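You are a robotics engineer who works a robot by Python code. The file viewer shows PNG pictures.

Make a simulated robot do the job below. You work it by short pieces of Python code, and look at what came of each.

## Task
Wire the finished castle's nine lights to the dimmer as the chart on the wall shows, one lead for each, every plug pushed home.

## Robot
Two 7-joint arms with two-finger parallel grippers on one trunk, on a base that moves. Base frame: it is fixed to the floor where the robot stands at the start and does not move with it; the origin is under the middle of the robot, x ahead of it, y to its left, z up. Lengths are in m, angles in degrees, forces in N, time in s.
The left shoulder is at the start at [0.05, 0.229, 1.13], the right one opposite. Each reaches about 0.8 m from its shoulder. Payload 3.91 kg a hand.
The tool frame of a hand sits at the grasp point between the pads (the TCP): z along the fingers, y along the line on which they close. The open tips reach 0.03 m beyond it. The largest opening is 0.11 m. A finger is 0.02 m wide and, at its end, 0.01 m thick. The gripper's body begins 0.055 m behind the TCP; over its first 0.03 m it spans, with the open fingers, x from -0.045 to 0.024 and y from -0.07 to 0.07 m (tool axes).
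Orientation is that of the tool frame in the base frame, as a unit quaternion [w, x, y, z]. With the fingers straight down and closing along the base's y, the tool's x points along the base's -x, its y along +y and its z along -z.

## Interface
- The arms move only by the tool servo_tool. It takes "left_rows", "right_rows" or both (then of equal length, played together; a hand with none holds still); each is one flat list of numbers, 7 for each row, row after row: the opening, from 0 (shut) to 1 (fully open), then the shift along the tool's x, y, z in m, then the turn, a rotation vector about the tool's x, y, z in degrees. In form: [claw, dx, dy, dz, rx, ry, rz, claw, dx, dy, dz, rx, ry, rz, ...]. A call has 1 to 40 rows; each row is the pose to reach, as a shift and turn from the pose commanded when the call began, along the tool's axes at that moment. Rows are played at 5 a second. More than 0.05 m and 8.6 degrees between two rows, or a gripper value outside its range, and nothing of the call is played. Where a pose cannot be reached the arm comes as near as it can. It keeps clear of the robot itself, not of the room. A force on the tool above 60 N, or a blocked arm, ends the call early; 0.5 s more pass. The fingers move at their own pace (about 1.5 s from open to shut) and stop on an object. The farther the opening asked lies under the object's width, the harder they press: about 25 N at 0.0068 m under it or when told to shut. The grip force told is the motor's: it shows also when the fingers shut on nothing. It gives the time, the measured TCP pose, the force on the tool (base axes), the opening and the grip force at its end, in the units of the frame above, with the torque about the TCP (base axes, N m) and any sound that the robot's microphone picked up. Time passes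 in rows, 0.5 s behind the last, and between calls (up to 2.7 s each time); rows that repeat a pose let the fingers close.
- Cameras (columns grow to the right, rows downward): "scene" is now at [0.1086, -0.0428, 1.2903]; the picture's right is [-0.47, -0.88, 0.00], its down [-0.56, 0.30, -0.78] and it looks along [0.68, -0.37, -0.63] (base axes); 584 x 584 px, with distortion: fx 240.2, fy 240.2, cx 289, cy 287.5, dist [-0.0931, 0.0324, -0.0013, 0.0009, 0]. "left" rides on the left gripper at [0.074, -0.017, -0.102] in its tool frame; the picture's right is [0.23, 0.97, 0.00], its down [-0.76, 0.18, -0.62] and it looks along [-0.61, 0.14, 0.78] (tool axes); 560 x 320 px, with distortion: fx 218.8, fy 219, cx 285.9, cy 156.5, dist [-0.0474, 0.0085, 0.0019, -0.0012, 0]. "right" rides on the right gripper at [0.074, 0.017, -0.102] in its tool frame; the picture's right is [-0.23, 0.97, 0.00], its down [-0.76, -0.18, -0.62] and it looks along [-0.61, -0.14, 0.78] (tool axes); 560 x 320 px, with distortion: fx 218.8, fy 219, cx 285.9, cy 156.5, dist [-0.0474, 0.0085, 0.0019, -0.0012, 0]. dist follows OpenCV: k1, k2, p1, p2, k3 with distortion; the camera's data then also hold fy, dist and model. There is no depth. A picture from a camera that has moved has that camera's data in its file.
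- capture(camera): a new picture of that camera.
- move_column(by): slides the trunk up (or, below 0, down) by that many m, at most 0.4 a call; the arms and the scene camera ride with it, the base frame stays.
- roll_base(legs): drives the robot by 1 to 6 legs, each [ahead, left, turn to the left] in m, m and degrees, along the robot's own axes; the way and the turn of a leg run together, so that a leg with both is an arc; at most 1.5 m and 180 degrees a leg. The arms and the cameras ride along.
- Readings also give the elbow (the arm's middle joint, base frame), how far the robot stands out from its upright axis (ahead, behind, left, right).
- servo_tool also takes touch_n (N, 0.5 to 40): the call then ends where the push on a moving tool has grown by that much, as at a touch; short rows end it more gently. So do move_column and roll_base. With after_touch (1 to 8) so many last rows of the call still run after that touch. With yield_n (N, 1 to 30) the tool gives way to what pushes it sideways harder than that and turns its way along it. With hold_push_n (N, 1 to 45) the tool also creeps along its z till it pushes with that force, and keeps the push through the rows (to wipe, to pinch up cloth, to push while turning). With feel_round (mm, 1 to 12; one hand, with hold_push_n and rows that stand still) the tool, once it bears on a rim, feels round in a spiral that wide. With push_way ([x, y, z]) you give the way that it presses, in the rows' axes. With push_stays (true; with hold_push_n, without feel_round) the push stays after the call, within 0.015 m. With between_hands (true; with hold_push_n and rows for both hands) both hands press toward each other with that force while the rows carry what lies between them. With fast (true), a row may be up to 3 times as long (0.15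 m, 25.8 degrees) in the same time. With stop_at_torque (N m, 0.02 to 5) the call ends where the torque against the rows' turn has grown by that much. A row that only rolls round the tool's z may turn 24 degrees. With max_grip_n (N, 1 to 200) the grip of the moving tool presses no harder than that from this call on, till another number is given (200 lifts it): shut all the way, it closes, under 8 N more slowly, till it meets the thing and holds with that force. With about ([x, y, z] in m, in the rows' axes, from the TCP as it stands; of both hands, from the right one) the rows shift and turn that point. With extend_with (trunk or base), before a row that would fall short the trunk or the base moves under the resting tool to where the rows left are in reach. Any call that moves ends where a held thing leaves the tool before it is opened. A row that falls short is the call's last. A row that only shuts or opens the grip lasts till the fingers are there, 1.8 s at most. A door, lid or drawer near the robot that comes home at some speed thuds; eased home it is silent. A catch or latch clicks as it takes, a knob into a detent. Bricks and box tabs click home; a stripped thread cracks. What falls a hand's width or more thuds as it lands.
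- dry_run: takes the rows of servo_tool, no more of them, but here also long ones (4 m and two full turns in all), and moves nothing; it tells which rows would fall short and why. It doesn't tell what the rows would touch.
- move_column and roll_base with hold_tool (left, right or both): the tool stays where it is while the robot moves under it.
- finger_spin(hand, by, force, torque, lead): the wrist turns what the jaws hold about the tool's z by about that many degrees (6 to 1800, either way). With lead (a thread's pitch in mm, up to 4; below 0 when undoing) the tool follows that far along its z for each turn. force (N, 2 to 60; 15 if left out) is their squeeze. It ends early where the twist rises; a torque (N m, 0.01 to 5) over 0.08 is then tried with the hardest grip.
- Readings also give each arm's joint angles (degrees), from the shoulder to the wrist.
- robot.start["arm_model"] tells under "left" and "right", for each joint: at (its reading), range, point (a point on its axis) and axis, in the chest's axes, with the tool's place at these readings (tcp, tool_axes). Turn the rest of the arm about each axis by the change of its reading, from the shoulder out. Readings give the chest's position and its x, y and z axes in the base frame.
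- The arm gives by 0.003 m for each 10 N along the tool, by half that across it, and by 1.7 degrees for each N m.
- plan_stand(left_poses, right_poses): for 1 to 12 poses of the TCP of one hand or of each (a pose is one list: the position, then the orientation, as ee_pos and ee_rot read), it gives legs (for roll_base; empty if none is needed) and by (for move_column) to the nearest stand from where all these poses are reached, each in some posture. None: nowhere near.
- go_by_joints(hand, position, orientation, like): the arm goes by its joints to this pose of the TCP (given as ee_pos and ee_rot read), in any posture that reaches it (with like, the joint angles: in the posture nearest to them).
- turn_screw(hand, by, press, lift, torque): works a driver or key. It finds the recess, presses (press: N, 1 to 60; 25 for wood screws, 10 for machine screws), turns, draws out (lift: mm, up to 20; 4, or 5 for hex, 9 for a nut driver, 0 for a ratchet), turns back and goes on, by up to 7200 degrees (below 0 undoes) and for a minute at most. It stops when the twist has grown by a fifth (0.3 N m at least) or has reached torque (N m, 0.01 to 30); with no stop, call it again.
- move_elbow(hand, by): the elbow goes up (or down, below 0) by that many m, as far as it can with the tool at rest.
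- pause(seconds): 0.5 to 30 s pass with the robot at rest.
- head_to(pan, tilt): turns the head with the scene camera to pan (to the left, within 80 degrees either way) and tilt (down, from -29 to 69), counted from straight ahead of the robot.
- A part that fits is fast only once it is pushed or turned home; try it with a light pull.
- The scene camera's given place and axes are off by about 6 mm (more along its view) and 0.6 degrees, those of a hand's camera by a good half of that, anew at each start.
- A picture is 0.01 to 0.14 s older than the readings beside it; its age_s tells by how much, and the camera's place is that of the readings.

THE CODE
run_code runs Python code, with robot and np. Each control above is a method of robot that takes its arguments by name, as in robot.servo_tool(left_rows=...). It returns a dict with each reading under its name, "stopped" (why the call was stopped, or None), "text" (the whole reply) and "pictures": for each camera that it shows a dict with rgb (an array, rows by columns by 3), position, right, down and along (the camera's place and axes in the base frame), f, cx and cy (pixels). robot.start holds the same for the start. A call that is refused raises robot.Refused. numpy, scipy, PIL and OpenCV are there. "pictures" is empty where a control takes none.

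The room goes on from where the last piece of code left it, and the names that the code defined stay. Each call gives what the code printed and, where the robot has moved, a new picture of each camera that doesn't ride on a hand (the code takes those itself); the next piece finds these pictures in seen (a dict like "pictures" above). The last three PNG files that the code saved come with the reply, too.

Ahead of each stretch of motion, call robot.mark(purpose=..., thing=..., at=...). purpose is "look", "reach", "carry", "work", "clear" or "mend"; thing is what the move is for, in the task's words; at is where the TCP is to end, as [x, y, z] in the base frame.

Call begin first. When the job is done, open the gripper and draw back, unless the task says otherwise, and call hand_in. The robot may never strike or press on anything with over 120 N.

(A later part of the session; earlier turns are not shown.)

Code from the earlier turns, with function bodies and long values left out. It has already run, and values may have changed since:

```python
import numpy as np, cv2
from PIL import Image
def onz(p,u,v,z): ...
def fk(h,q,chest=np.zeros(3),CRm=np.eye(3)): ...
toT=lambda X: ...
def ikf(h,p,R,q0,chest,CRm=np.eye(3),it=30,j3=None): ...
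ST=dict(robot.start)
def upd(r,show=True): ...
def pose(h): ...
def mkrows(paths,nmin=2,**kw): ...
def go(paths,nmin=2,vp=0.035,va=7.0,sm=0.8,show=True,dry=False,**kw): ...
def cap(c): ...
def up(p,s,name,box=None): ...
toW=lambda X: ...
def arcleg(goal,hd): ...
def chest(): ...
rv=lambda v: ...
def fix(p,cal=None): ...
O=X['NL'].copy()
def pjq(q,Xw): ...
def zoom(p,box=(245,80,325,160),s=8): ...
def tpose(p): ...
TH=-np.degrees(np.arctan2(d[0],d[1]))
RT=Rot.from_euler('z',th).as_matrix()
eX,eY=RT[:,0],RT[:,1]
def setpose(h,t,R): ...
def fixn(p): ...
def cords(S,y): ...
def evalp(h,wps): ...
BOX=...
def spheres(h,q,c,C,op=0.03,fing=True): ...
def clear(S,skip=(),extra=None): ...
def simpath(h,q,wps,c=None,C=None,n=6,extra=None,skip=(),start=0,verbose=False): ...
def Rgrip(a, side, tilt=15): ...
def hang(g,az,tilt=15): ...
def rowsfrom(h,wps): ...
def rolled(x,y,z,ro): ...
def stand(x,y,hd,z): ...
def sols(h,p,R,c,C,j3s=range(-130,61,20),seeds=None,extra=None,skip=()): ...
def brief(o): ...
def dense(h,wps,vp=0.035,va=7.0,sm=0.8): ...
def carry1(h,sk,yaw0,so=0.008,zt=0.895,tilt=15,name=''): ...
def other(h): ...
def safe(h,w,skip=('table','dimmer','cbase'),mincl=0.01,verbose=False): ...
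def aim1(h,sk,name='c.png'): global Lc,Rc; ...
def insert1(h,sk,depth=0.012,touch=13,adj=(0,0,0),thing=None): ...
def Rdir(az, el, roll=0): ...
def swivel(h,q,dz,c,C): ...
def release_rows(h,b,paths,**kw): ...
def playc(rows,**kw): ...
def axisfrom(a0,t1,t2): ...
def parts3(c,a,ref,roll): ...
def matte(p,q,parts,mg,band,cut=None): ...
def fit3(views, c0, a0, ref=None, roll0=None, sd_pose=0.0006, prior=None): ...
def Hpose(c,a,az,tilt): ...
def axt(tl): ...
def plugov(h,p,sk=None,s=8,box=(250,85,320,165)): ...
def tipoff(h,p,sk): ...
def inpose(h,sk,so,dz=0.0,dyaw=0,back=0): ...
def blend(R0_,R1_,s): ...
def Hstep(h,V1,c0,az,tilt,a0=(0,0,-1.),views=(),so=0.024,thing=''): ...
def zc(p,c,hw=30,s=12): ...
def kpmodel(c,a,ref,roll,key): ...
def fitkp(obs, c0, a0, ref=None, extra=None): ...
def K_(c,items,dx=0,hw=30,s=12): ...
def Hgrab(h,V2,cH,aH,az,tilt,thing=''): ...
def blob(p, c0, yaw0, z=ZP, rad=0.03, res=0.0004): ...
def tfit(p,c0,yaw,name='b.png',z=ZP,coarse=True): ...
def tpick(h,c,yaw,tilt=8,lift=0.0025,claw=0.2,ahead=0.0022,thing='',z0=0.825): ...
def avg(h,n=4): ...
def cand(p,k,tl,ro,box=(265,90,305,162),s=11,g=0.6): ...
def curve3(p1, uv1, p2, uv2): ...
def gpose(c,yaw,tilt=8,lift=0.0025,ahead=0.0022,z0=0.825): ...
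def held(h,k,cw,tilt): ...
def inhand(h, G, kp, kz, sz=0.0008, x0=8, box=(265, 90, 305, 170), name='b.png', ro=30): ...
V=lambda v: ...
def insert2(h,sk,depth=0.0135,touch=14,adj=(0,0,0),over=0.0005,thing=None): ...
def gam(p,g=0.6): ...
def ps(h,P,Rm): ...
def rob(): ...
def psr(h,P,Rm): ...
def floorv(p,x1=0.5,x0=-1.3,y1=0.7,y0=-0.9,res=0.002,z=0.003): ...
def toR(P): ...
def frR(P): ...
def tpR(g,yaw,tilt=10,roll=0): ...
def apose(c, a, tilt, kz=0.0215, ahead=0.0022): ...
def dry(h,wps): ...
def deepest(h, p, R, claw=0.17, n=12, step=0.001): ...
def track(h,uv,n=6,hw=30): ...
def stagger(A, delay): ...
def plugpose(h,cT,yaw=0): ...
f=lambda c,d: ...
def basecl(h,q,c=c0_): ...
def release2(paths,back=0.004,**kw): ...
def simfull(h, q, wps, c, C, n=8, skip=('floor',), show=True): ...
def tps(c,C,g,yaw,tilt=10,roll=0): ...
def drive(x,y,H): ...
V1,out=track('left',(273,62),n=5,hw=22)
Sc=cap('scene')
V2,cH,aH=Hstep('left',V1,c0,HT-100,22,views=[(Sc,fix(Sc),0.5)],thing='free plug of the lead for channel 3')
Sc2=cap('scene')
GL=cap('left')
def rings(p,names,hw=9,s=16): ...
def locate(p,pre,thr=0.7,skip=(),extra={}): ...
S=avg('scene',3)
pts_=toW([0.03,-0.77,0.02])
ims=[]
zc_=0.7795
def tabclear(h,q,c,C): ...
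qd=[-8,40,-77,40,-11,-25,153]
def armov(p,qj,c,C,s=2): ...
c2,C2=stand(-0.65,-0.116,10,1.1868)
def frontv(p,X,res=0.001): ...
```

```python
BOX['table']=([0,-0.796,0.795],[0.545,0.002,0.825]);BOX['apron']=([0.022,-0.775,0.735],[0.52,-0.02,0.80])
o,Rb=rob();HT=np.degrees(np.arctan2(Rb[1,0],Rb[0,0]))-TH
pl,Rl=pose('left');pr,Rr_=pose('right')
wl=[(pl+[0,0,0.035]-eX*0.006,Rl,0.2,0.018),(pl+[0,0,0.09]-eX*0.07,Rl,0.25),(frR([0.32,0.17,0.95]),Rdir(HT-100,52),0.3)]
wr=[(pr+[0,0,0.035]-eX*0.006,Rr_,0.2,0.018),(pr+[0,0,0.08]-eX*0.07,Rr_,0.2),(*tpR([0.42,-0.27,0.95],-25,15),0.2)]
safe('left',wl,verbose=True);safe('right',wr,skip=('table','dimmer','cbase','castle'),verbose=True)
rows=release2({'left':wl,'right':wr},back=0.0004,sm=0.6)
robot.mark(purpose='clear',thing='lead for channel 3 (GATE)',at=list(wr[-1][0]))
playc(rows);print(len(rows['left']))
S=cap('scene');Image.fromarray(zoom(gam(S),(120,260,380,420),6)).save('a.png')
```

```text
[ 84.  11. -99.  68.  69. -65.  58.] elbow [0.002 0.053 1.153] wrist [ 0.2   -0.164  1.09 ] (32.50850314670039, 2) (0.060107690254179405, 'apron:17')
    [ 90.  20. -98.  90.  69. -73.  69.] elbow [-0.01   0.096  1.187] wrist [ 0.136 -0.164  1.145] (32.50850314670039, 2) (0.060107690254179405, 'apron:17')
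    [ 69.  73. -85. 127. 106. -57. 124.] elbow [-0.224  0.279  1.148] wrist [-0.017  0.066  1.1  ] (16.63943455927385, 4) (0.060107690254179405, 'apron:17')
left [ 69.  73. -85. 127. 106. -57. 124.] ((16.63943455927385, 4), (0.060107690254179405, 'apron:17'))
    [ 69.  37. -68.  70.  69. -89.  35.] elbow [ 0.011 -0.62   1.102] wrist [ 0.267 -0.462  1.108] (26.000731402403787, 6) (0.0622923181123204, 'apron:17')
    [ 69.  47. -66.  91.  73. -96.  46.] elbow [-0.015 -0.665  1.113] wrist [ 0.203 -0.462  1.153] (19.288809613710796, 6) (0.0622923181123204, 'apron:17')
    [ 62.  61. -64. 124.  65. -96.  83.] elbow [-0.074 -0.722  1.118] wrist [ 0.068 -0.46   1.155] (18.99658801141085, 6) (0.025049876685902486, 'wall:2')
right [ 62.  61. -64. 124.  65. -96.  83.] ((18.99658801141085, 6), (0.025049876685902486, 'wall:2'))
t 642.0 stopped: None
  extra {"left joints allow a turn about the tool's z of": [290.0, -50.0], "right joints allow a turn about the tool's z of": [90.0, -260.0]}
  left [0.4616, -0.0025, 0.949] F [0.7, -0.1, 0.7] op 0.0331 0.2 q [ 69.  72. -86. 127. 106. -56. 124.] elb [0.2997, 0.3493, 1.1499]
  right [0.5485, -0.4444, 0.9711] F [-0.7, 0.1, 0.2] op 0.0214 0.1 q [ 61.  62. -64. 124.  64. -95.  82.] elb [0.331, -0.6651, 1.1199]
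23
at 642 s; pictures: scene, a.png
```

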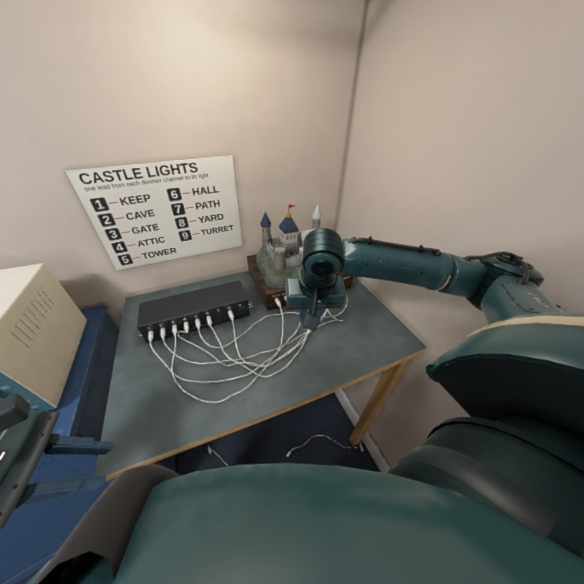

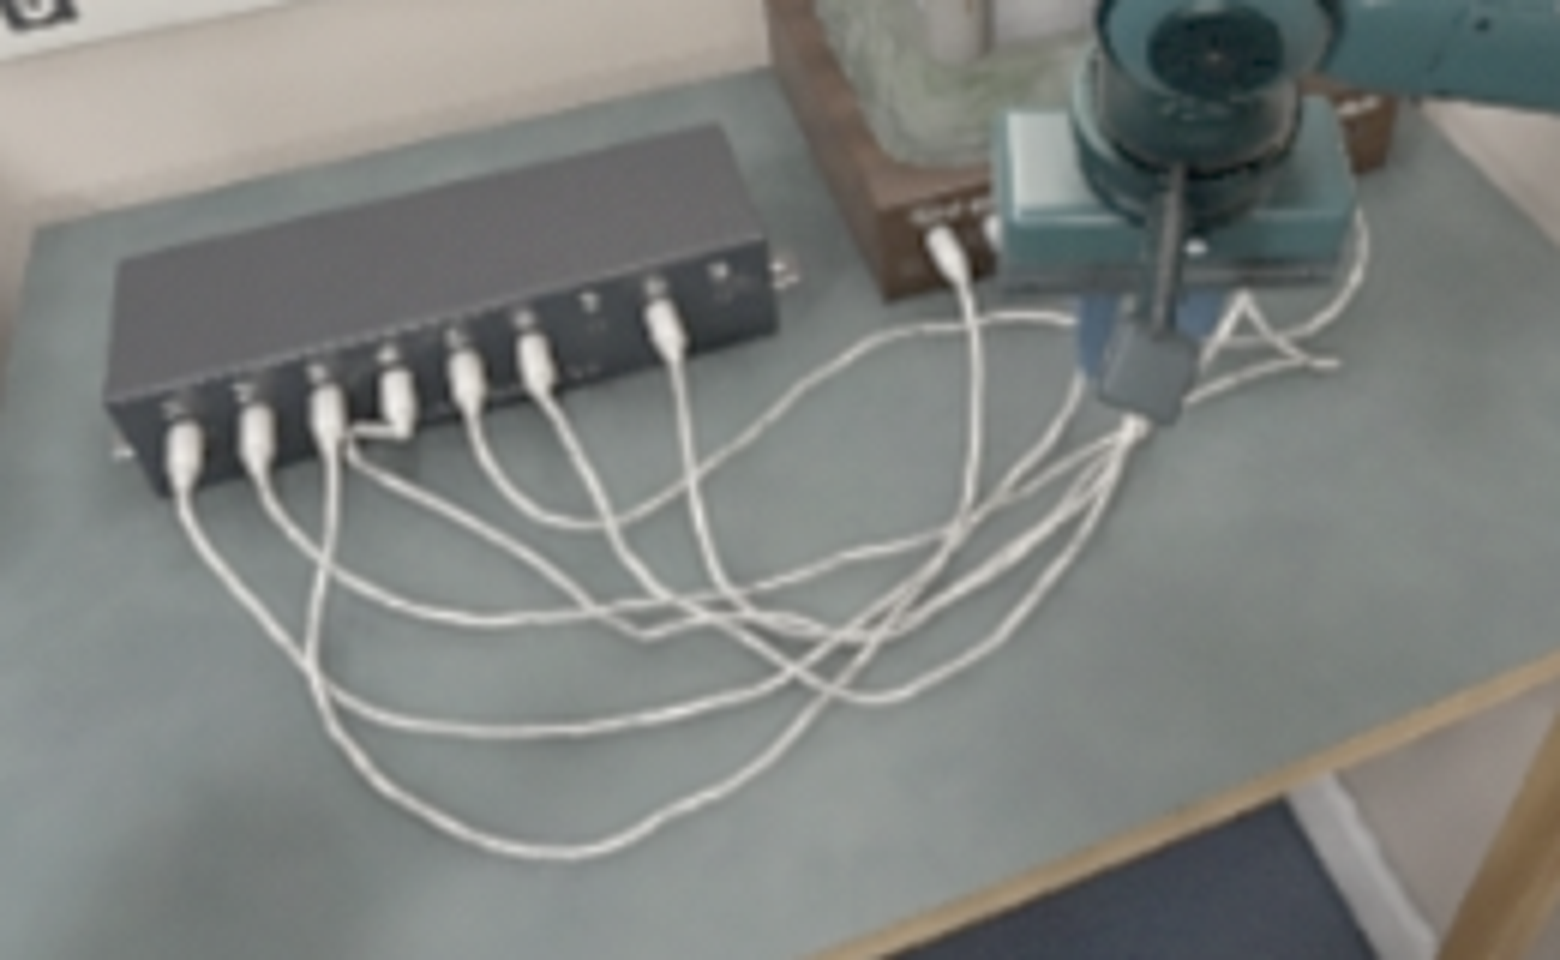

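```python
def simleg(x,y,H,skip=('floor',),n=12):
    leg=arcleg(toW([x,y,0]),H+TH);o,Rb=rob();c,C=chest();a=np.radians(leg[2]);out={}
    for s in np.linspace(0,1,n+1):
        b=a*s;Vm=np.array([[np.sin(b),-(1-np.cos(b))],[1-np.cos(b),np.sin(b)]])/a if abs(a)>1e-4 else np.eye(2)*s
        o2=o+Rb@np.r_[Vm@leg[:2],0];Rz=rv([0,0,b])
        for h in('left','right'):
            cc=clear(spheres(h,ST[h+'_joint angles'],o2+Rz@(c-o),Rz@C),skip)
            if cc[0]<out.get(h,(9,))[0]: out[h]=(round(cc[0],3),cc[1],round(s,2))
        cc=clear(np.array([[o2[0],o2[1],0.25,0.295]]),('floor',))
        if cc[0]<out.get('base',(9,))[0]: out['base']=(round(cc[0],3),cc[1],round(s,2))
    print(out);return min(v[0] for v in out.values())
assert simleg(-0.56,-0.185,70)>0.015
pG,RG,_,_=gpose((0.137,-0.212),8,12,z0=0.0047)
robot.mark(purpose='reach',thing='lead for channel 7 (PATH), on the floor',at=list(pG))
r=drive(-0.56,-0.185,70)
# the swing down to the side, for the trunk as it stands
o,Rb=rob();c,C=chest();c2,C2=stand(-0.337,-0.187,70,zc_)
pv=pG+[0,0,0.055]-eX*0.02;pvR=C2.T@(pv-c2);RvR=C2.T@RG;print('view pose from chest',pvR)
qv,e,_=ikf('right',c+C@pvR,C@RvR,[0,40,-70,55,0,-20,140],c,C,it=60);print(qv.round(),e,tabclear('right',qv,c2,C2))
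q0=np.array(ST['right_joint angles']);w=[]
for s in np.linspace(0,1,7)[1:]:
    t,R,pts,_=fk('right',q0+(qv-q0)*s,c,C);w.append((t,R,0.2));print(toR(t).round(2))
q=simfull('right',q0,w,c,C,n=3);print(tabclear('right',q,c2,C2))
print('straight');q=simfull('right',q0,w[-1:],c,C,n=12);print(tabclear('right',q,c2,C2))
```

```text
{'left': (0.099, 'table:14', np.float64(0.0)), 'right': (0.025, 'wall:2', np.float64(0.0)), 'base': (0.092, 'legL:0', np.float64(0.0))}
t 645.8 stopped: None
  left [-0.1007, 0.2873, 0.949] F [-0.6, 0.0, 0.1] op 0.0331 0.1 q [ 68.  72. -86. 127. 106. -56. 124.] elb [-0.4857, 0.2911, 1.1499]
  right [0.3344, 0.1819, 0.9697] F [-0.1, 0.0, -0.1] op 0.0214 0.0 q [ 61.  62. -64. 124.  64. -95.  82.] elb [0.4432, -0.1104, 1.1202]
leg [-0.15   0.208 64.019] now [-0.561 -0.184] 70.9 None
view pose from chest [ 0.1284 -0.4289 -0.691 ]
[ -1.  49. -75.  65.   5. -26. 137.] 2.856441132136361e-06 (0.086, array([-0.105, -0.218,  0.78 ]), array([ 0.105, -0.295,  0.563]))
[ 0.44 -0.29  0.89]
[ 0.43 -0.31  0.79]
[ 0.4  -0.34  0.7 ]
[ 0.34 -0.38  0.61]
[ 0.24 -0.41  0.55]
[ 0.13 -0.43  0.5 ]
    [ 52.  60. -68. 114.  55. -83.  91.] margin (23, 4) room (0.172, 'table:14') base (0.469, 14) step 4
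    [ 43.  58. -71. 105.  45. -71. 101.] margin (32, 4) room (0.113, 'table:9') base (0.394, 14) step 4
    [ 33.  56. -74.  95.  35. -60. 111.] margin (42, 4) room (0.078, 'table:9') base (0.318, 14) step 4
    [ 22.  54. -76.  85.  25. -49. 121.] margin (51, 7) room (0.079, 'table:9') base (0.246, 8) step 4
    [ 11.  52. -77.  75.  15. -37. 130.] margin (42, 7) room (0.074, 'table:4') base (0.17, 8) step 4
    [ -0.  50. -77.  65.   5. -26. 138.] margin (34, 7) room (0.075, 'table:4') base (0.124, 8) step 4
(0.086, array([-0.105, -0.218,  0.78 ]), array([ 0.106, -0.292,  0.564]))
straight
    [  3.  50. -83.  66.   4. -26. 143.] margin (15, 4) room (0.077, 'table:4') base (0.124, 8) step 13
(0.085, array([-0.105, -0.218,  0.78 ]), array([ 0.111, -0.282,  0.565]))
at 646 s; pictures: scene
```

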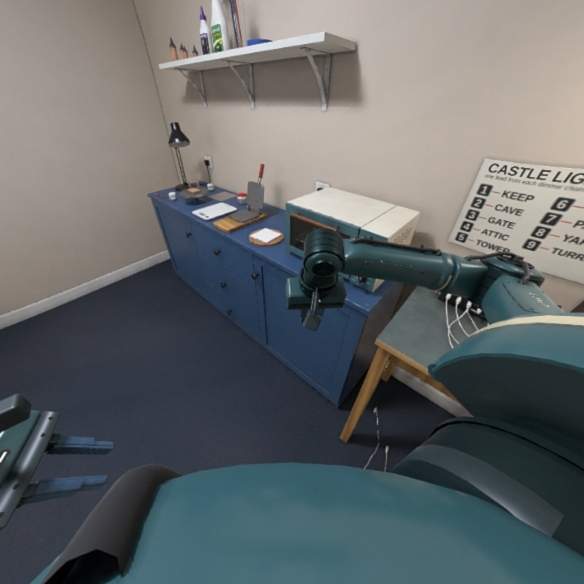

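```python
robot.mark(purpose='reach',thing='lead for channel 7 (PATH), on the floor',at=list(pG))
w2=[w[1],w[3],w[5]];go({'right':w2},vp=0.04)
c,C=chest();q=ST['right_joint angles'];print([round(clear(spheres('right',q,c-[0,0,d],C))[0],3) for d in np.linspace(0,0.4,9)],ST['trunk travel left (down, up)'])
assert min(clear(spheres('right',q,c-[0,0,d],C))[0] for d in np.linspace(0,0.4,9))>0.02
r=upd(robot.move_column(by=-0.4));print(ST['stands out'],ST['trunk travel left (down, up)'],chest()[0])
Rc=cap('right');up(gam(Rc),2.5,'a.png')
```

```text
t 650.4 stopped: None
  extra {"right joints allow a turn about the tool's z of": [150.0, -360.0]}
  left [-0.1, 0.2867, 0.949] F [0.7, 0.2, 0.3] op 0.0331 0.0 q [ 69.  72. -86. 127. 106. -56. 124.] elb [-0.4858, 0.2907, 1.1492]
  right [0.3569, -0.1466, 0.5007] F [-0.2, 0.3, 0.2] op 0.0214 0.1 q [ -0.  50. -77.  66.   5. -26. 138.] elb [0.3461, -0.226, 0.9745]
[0.08, 0.074, 0.049, 0.038, 0.039, 0.057, 0.072, 0.098, 0.074] [-0.41, 0.093]
t 656.1 stopped: None
  left [-0.1001, 0.288, 0.5489] F [-0.7, -0.6, 0.0] op 0.0331 0.0 q [ 68.  72. -86. 127. 106. -56. 123.] elb [-0.4859, 0.2943, 0.7521]
  right [0.3569, -0.145, 0.1005] F [-0.7, 0.3, -0.3] op 0.0214 0.0 q [ -0.  50. -77.  65.   5. -26. 138.] elb [0.3455, -0.2231, 0.5802]
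[0.39, 0.295, 0.581, 0.516] [-0.01, 0.493] [-0.0856 -0.0747  0.793 ]
at 657 s; pictures: scene, a.png
```

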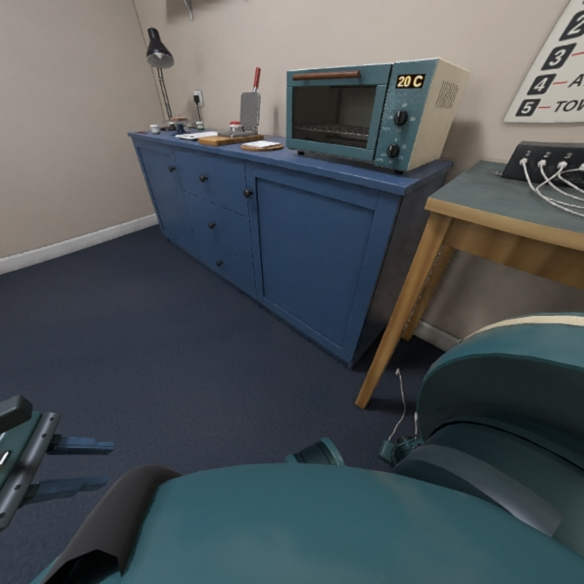

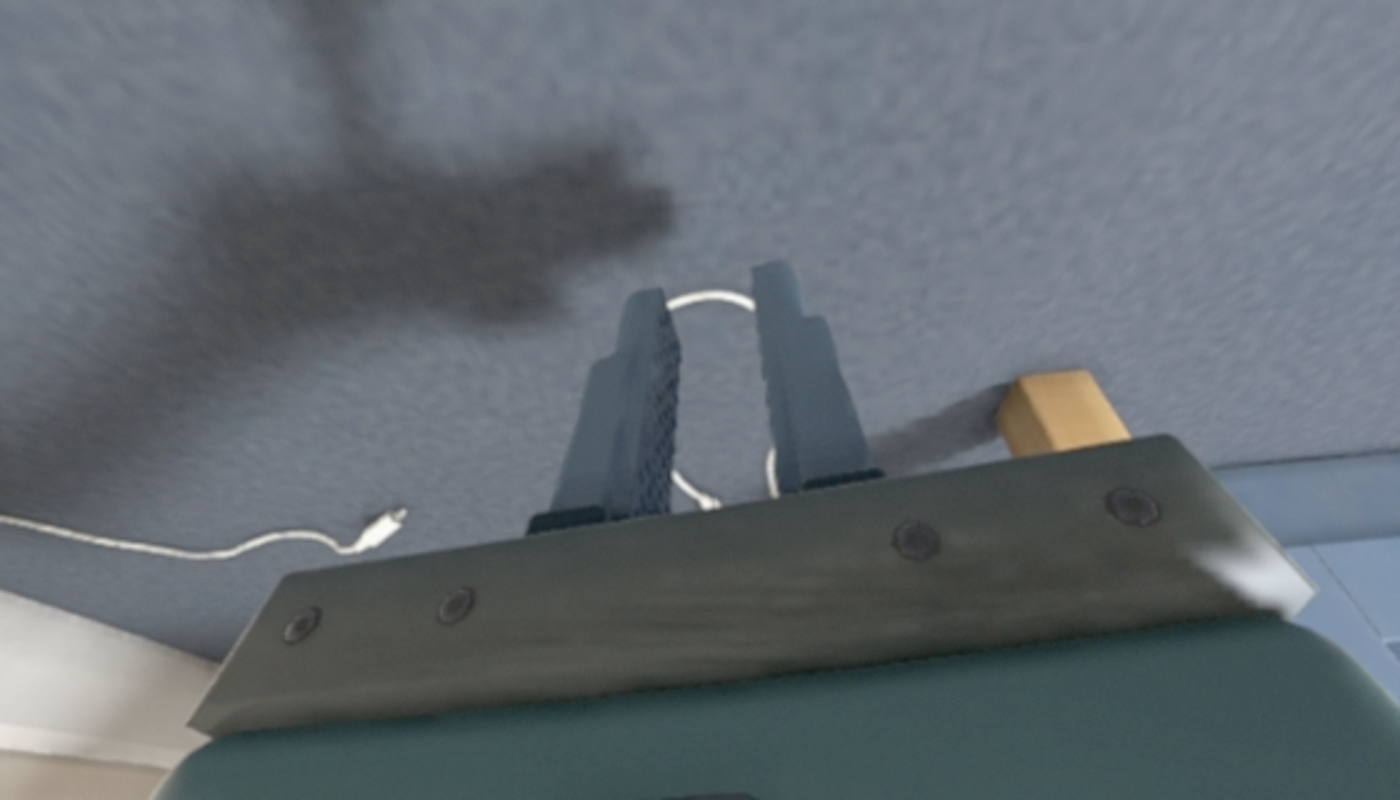

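```python
S=cap('scene');print('knee',toR(onz(fix(S),315,447,0.42)) )
c,C=chest();q=ST['right_joint angles']
for X0 in(-0.337,-0.33):
    c2,C2=stand(X0,-0.185,70.9,c[2]);q2=simfull('right',q,[(pG+[0,0,0.02],RG),(pG,RG)],c2,C2);print(tabclear('right',q2,c2,C2))
assert simleg(-0.333,-0.187,70.5)>0.01
robot.mark(purpose='reach',thing='lead for channel 7 (PATH), on the floor',at=list(pG))
r=drive(-0.333,-0.187,70.5)
Rc=avg('right',2);up(gam(Rc),2.5,'a.png');Image.fromarray(floorv(Rc,0.32,-0.02,-0.02,-0.36,0.0005,0.009)).save('c.png')
```

```text
knee [ 0.2129 -0.1707  0.42  ]
    [  2.  38. -79.  40.   8. -13. 136.] margin (34, 7) room (-0.001, 'apron:0') base (0.026, 8) step 4
    [  5.  29. -84.  23.  12.  -5. 135.] margin (21, 4) room (0.016, 'apron:0') base (0.026, 2) step 3
(0.095, array([-0.104, -0.213,  0.793]), array([ 0.03 , -0.233,  0.513]))
    [  1.  38. -78.  41.   6. -14. 137.] margin (34, 7) room (-0.007, 'apron:0') base (0.025, 8) step 4
    [  4.  30. -81.  26.   9.  -7. 136.] margin (24, 4) room (0.01, 'apron:0') base (0.029, 2) step 3
(0.088, array([-0.097, -0.213,  0.793]), array([ 0.039, -0.238,  0.515]))
{'left': (0.409, 'table:8', np.float64(1.0)), 'right': (-0.008, 'apron:0', np.float64(1.0)), 'base': (0.072, 'legL:0', np.float64(1.0))}
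Traceback (most recent call last):
  File "code186", line 5, in <module>
    assert simleg(-0.333,-0.187,70.5)>0.01
           ^^^^^^^^^^^^^^^^^^^^^^^^^^^^^^^
AssertionError
at 660 s; pictures: none, as the robot has not moved
```

```python
Image.fromarray(floorv(S,0.32,-0.08,-0.02,-0.36,0.0005,0.009)).save('c.png')
for X0 in(-0.345,-0.352):
  for tl in(12,16):
    pG,RG,_,_=gpose((0.137,-0.212),8,tl,z0=0.0047)
    c2,C2=stand(X0,-0.185,70.9,c[2]);print(X0,tl,clear(spheres('right',q,c2,C2)))
    q2=simfull('right',q,[(pG+[0,0,0.02],RG),(pG,RG)],c2,C2)
```

```text
-0.345 12 (0.005568965231589076, 'apron:0')
    [  3.  38. -81.  38.  10. -11. 135.] margin (34, 7) room (0.007, 'apron:0') base (0.027, 8) step 4
    [  6.  28. -90.  19.  18.  -2. 135.] margin (17, 4) room (0.024, 'apron:0') base (0.02, 2) step 4
-0.345 16 (0.005568965231589076, 'apron:0')
    [ -0.  37. -73.  39.  -3. -16. 141.] margin (31, 7) room (0.007, 'apron:0') base (0.026, 8) step 4
    [  2.  27. -71.  22.  -7.  -8. 142.] margin (20, 4) room (0.027, 'apron:0') base (0.017, 2) step 3
-0.352 12 (0.012438671554984293, 'apron:0')
    [  4.  38. -82.  36.  12. -10. 134.] margin (34, 4) room (0.014, 'apron:0') base (0.028, 8) step 5
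    [   8.   25. -102.   13.   24.    2.  139.] margin (11, 4) room (0.031, 'apron:0') base (0.009, 2) step 9
-0.352 16 (0.012438671554984293, 'apron:0')
    [  0.  37. -74.  38.  -2. -15. 141.] margin (31, 7) room (0.014, 'apron:0') base (0.027, 8) step 5
    [  3.  26. -71.  18.  -6.  -5. 141.] margin (16, 4) room (0.033, 'apron:0') base (0.012, 2) step 4
at 660 s; pictures: c.png
```

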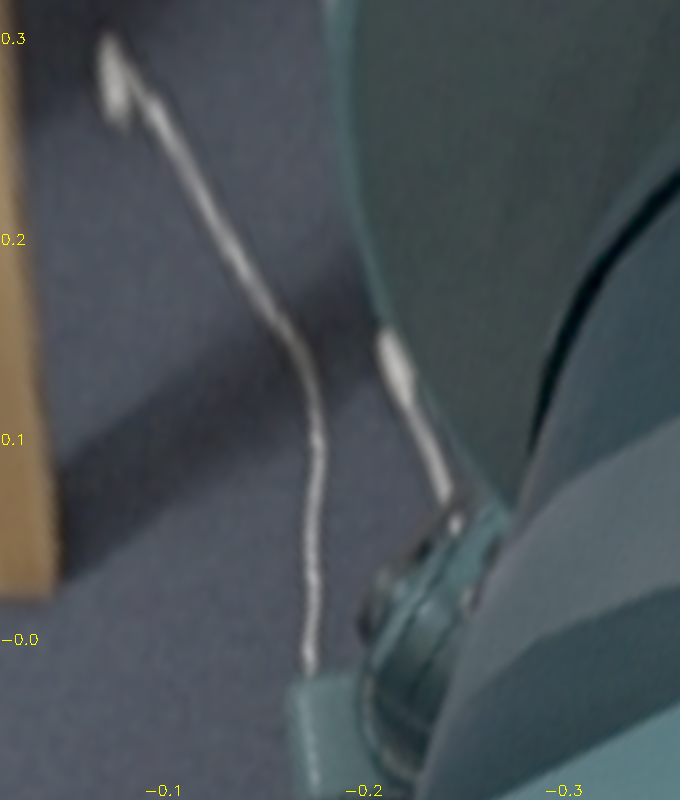

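```python
assert simleg(-0.346,-0.19,70.9)>0.003
pG,RG,_,_=gpose((0.138,-0.215),14,12,z0=0.0047)
robot.mark(purpose='reach',thing='lead for channel 7 (PATH), on the floor',at=list(pG))
r=drive(-0.346,-0.19,70.9)
Rc=avg('right',2);up(gam(Rc),2.5,'a.png');Image.fromarray(floorv(Rc,0.26,0.0,-0.08,-0.34,0.0004,0.010)).save('c.png')
cG,yG=tfit(Rc,(0.138,-0.215),14,z=0.010)
```

```text
{'left': (0.422, 'table:8', np.float64(1.0)), 'right': (0.004, 'apron:0', np.float64(1.0)), 'base': (0.085, 'legL:0', np.float64(1.0))}
t 662.3 stopped: None
  left [0.1092, 0.2582, 0.5498] F [0.3, 0.5, 0.4] op 0.0331 0.0 q [ 68.  72. -86. 127. 106. -56. 123.] elb [-0.2743, 0.2611, 0.753]
  right [0.5669, -0.1738, 0.1015] F [-0.5, -0.2, 0.6] op 0.0214 0.0 q [ -0.  50. -77.  65.   5. -26. 138.] elb [0.5542, -0.2524, 0.5752]
leg [ 0.065 -0.205  0.035] now [-0.344 -0.191] 70.9 None
plug [ 0.1379 -0.2153  0.01  ] yaw 15.8 err 0.173 coarse [ 0.1392 -0.215 ] 14
at 663 s; pictures: scene, a.png, c.png, b.png
```

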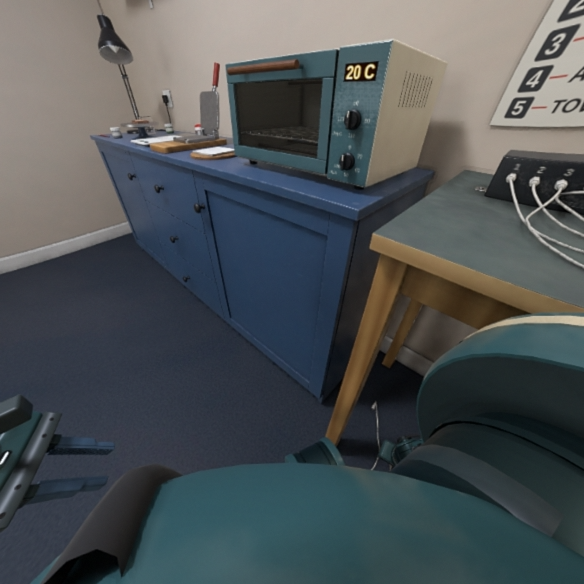

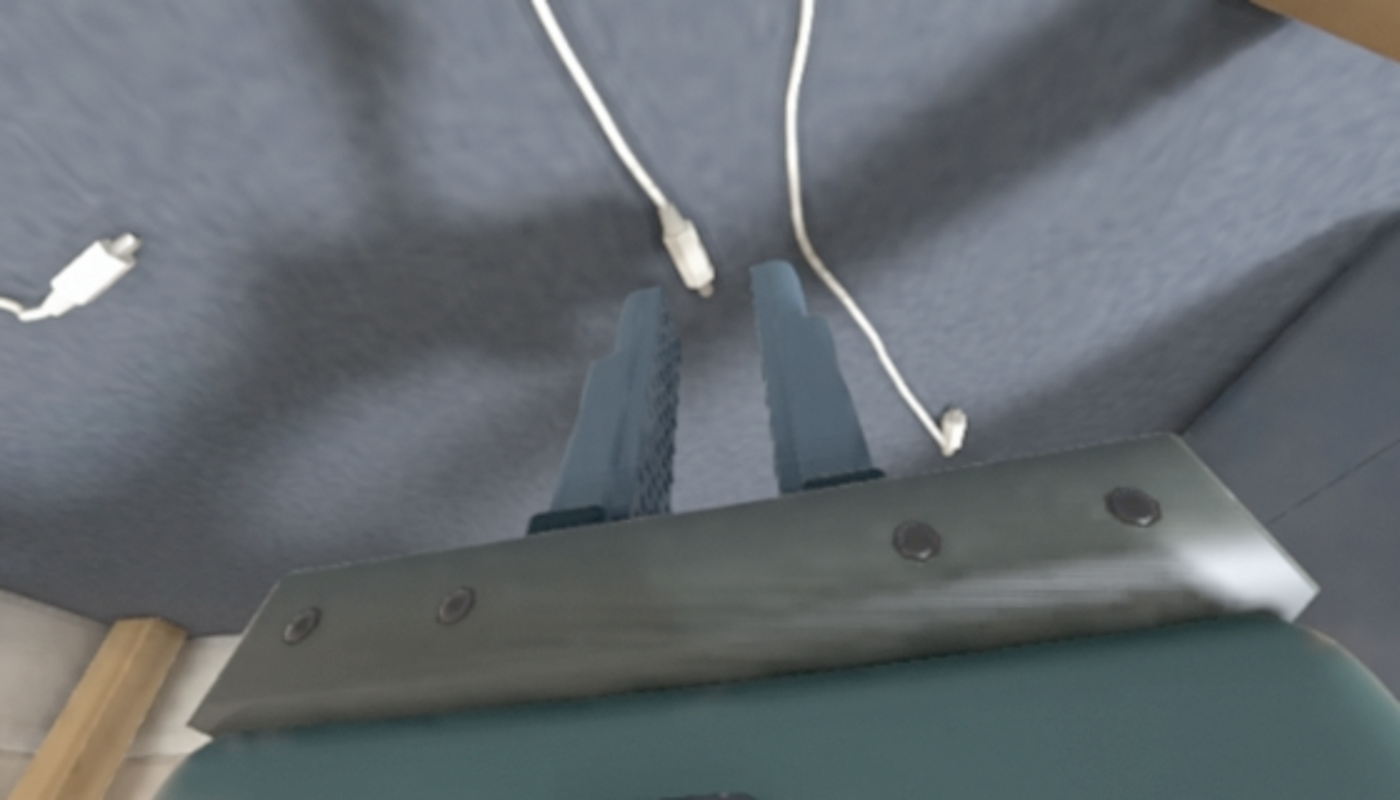

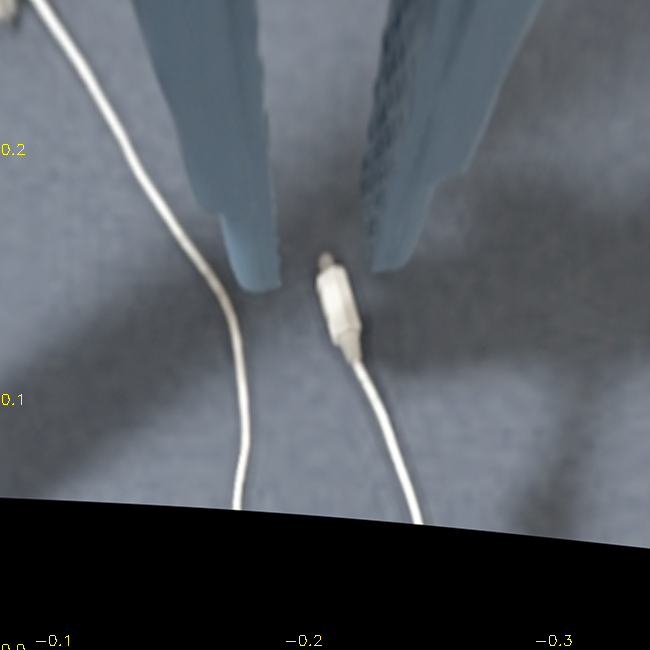

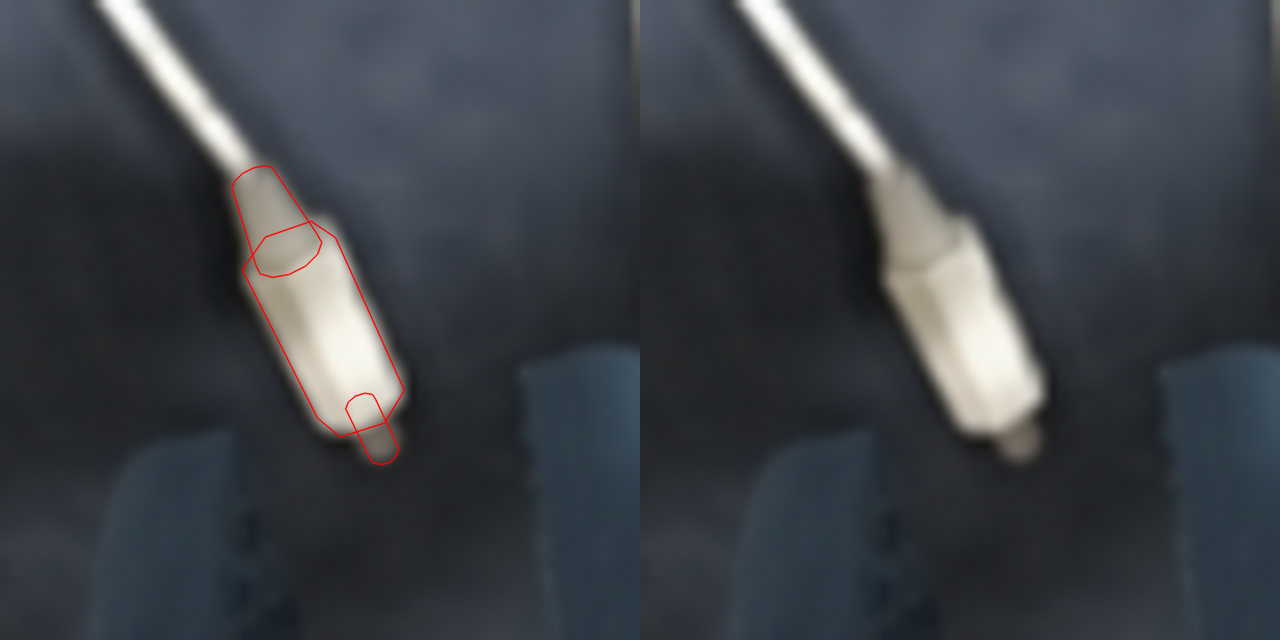

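```python
pG,RG,kG,cw=gpose(cG,yG,11,lift=0.0006,z0=0.0047);print(kG,toT(pG))
setpose('right',*tpose(Rc));Ra=Rc
w=[(pG+[0,0,0.016],RG,0.2,0.02)]
rows=go({'right':w+[(pG-[0,0,0.002],RG,0.2,0.008)]},dry=True)
robot.mark(purpose='reach',thing='lead for channel 7 (PATH), on the floor',at=list(pG))
go({'right':w});Rc=avg('right',2);up(gam(Rc),2.5,'a.png')
cG2,yG2=tfit(Rc,cG,yG,z=0.010,coarse=False);print(chest()[0])
aT=RT@[np.cos(np.radians(yG2)),np.sin(np.radians(yG2)),0]
c3,a3,ro,o=fit3([(Ra,fixn(Ra),1),(Rc,fixn(Rc),1)],toW(cG2),aT,ref=np.cross([0,0,1.],aT))
```

```text
[-0.0022  0.      0.0219] [ 0.1318 -0.217   0.0315]
DRY 7 right hand would fall short: row 7 (row 7: the arm is stretched; short by 0.004 m and 0.0 degrees; no clear posture reaches the last pose from here; with extend_with the robot looks for a place from which the rows are in reach)
t 667.7 stopped: None
  extra {"right joints allow a turn about the tool's z of": [150.0, -360.0]}
  left [0.1094, 0.2582, 0.5498] F [-0.9, 0.3, -0.5] op 0.0331 0.1 q [ 68.  72. -86. 127. 106. -56. 123.] elb [-0.2743, 0.2611, 0.753]
  right [0.5961, -0.1871, 0.0466] F [0.3, -0.1, 0.5] op 0.0214 0.1 q [  4.  35. -82.  32.   8.  -6. 130.] elb [0.5085, -0.2099, 0.5308]
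plug [ 0.1363 -0.2163  0.01  ] yaw 16.1 err 0.195 coarse [ 0.1379 -0.2153] 16
[ 0.1236 -0.104   0.792 ]
fit [ 0.1373 -0.2157  0.0102] axis [0.957 0.287 0.036] roll 39 cost 4.37 offs [[0.1, 0.3, -0.1], [-0.1, -0.3, 0.1]]
at 668 s; pictures: scene, a.png, b.png, c.png
```

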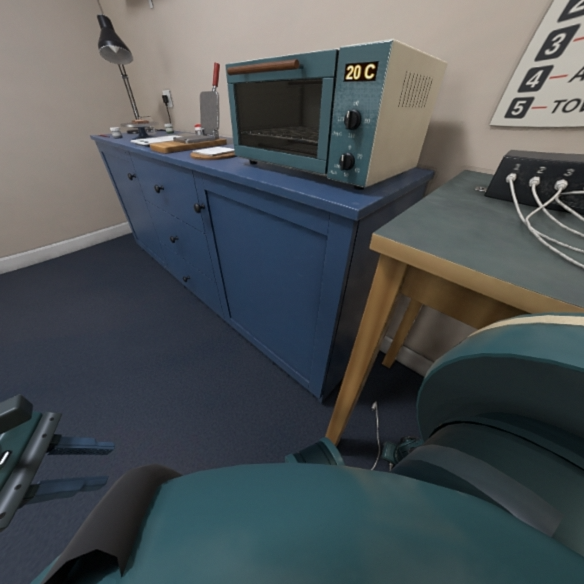

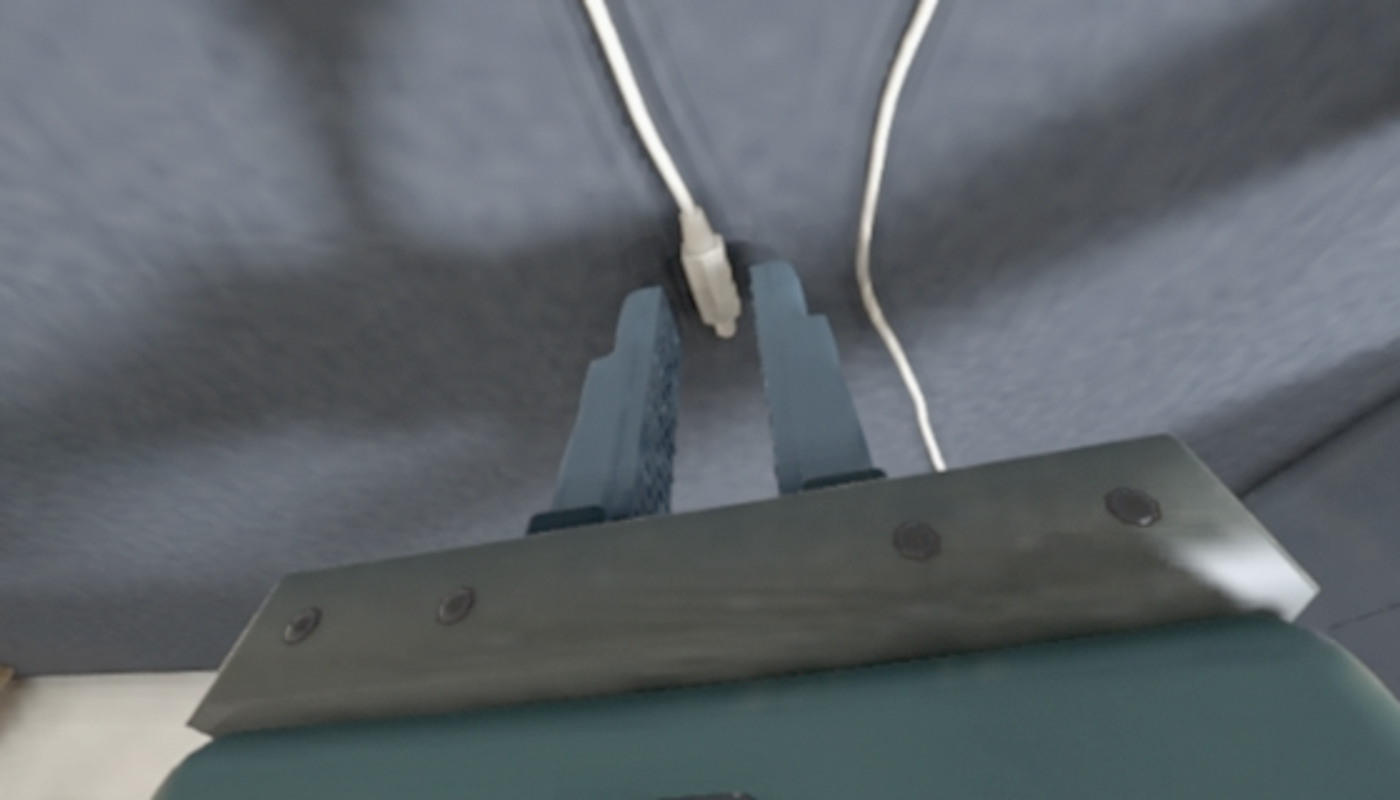

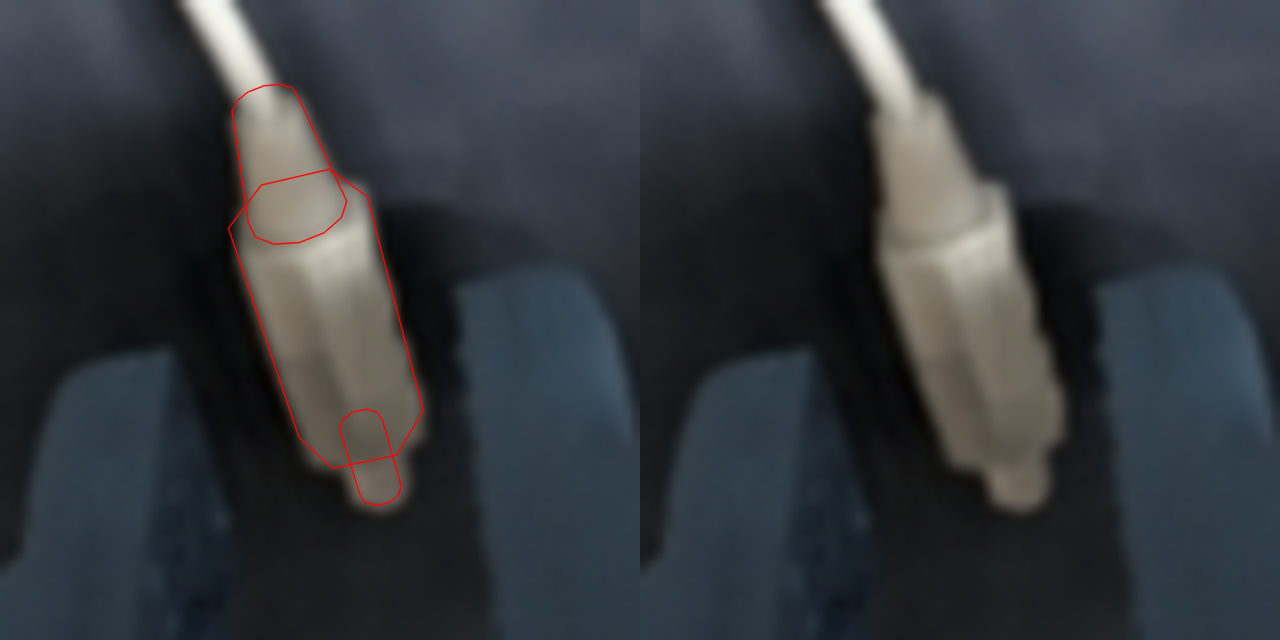

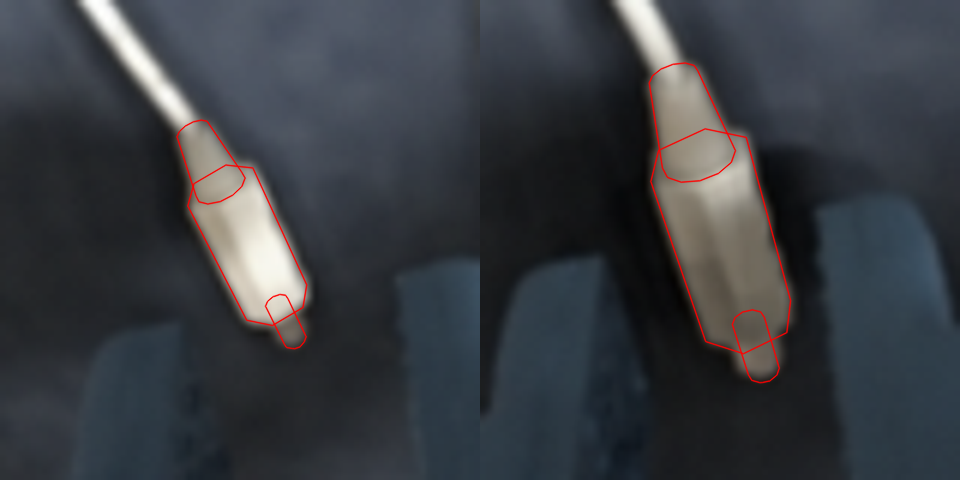

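```python
cG3=toT(c3+o[1]);yG3=16.5
pG,RG,kG,cw=gpose(cG3,yG3,11,lift=0.0006,z0=0.0047);t,R=tpose(Rc);print('to go',(pG-t)@RG,ST['trunk travel left (down, up)'])
assert abs((pG-t)@RG[:,1])<0.003
robot.mark(purpose='reach',thing='lead for channel 7 (PATH), on the floor',at=list(pG))
r=upd(robot.move_column(by=-0.008));print(chest()[0],ST['trunk travel left (down, up)'])
Rc=avg('right',2);cG4,yG4=tfit(Rc,cG3,yG3,z=0.0102,coarse=False)
pG,RG,kG,cw=gpose(cG4,0.5*(yG3+yG4),11,lift=0.0006,z0=0.0047);setpose('right',*tpose(Rc));print('to go',(pG-pose('right')[0])@RT)
rows=go({'right':[(pG,RG,0.2,0.004)]},dry=True)
```

```text
to go [ 0.004  -0.0003  0.0143] [-0.013, 0.49]
t 669.5 stopped: None
  left [0.1098, 0.2588, 0.5416] F [0.6, -0.1, -0.3] op 0.0331 0.1 q [ 68.  72. -86. 127. 106. -56. 123.] elb [-0.2758, 0.2618, 0.7454]
  right [0.596, -0.1876, 0.0392] F [-0.1, -0.2, -0.2] op 0.0214 0.0 q [  4.  35. -84.  31.   5.  -5. 134.] elb [0.5089, -0.2066, 0.5203]
[ 0.1236 -0.1042  0.786 ] [-0.005, 0.498]
plug [ 0.1359 -0.2161  0.0102] yaw 15.9 err 0.2 coarse [ 0.1372 -0.2159] 16
to go [-0.0022 -0.0005 -0.0067]
DRY 4 every row is in reach
at 671 s; pictures: scene, b.png
```

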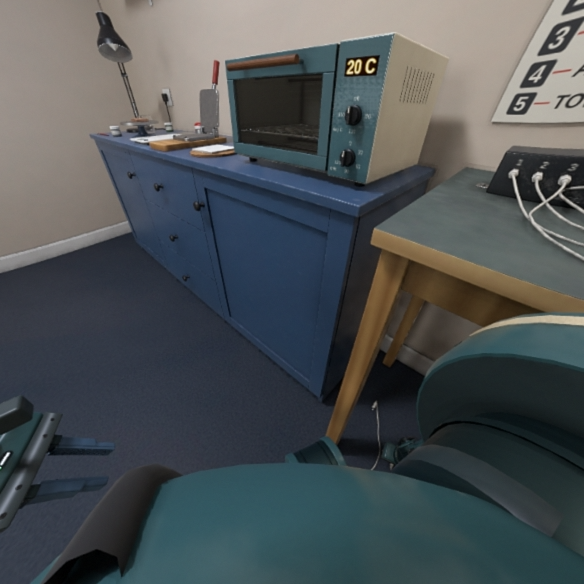

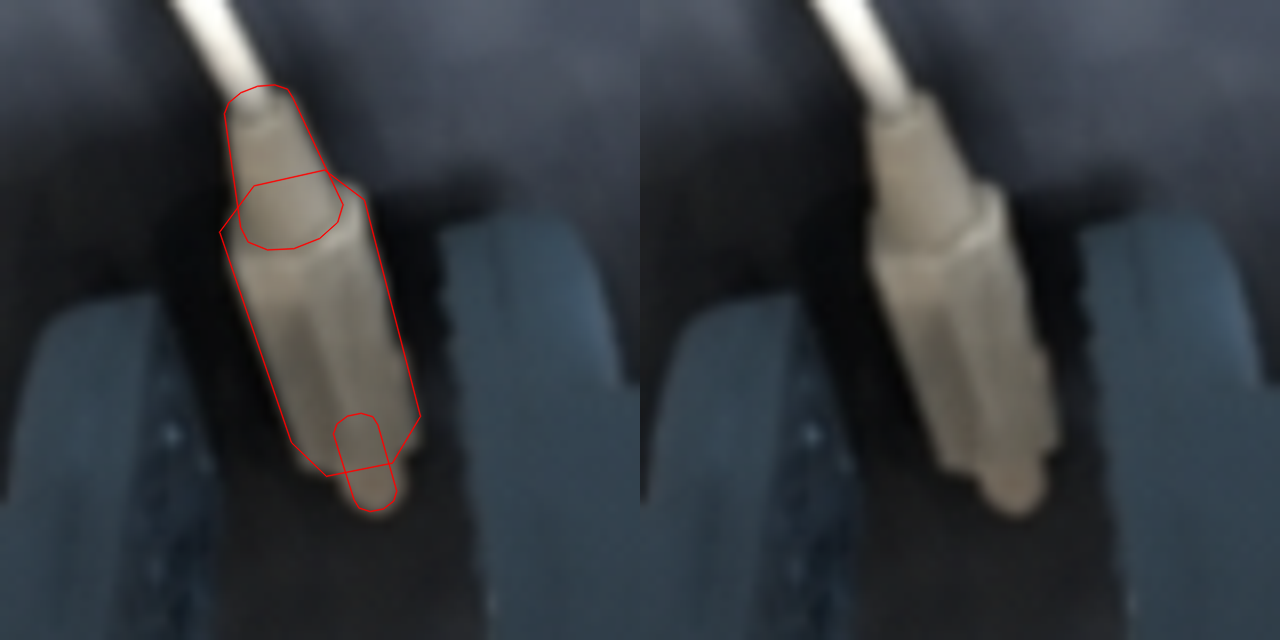

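```python
pG,RG,kG,cw=gpose(cG4+[0.0007,0.0002,0],16.2,11,lift=0.0003,z0=0.0047)
rows=mkrows({'right':[(pG,RG,0.2,0.004)]})['right'];last=rows[-1].copy();last[0]=0
robot.mark(purpose='reach',thing='lead for channel 7 (PATH), on the floor',at=list(pG))
playc({'right':np.vstack([rows,rows[-1],last])})
G=held('right',kG,cw,11)
```

```text
t 673.0 stopped: None
  extra {'left_mean force': [0.02, 0.1, 0.03], 'right_mean force': [-0.03, -0.1, -0.01], "right joints allow a turn about the tool's z of": [160.0, -360.0]}
  left [0.1098, 0.2587, 0.5414] F [-0.3, 0.9, -1.5] op 0.0331 0.0 q [ 68.  72. -86. 127. 106. -56. 123.] elb [-0.2758, 0.2618, 0.7454]
  right [0.5939, -0.1889, 0.0317] F [0.1, 0.1, -0.2] op 0.0112 24.6 q [  5.  31. -86.  23.   6.  -0. 134.] elb [0.4906, -0.1985, 0.5098]
in hand planned [-0.0022  0.      0.0216] kin [-0.003   0.001   0.0218]
at 673 s; pictures: scene, c.png, a.png
```

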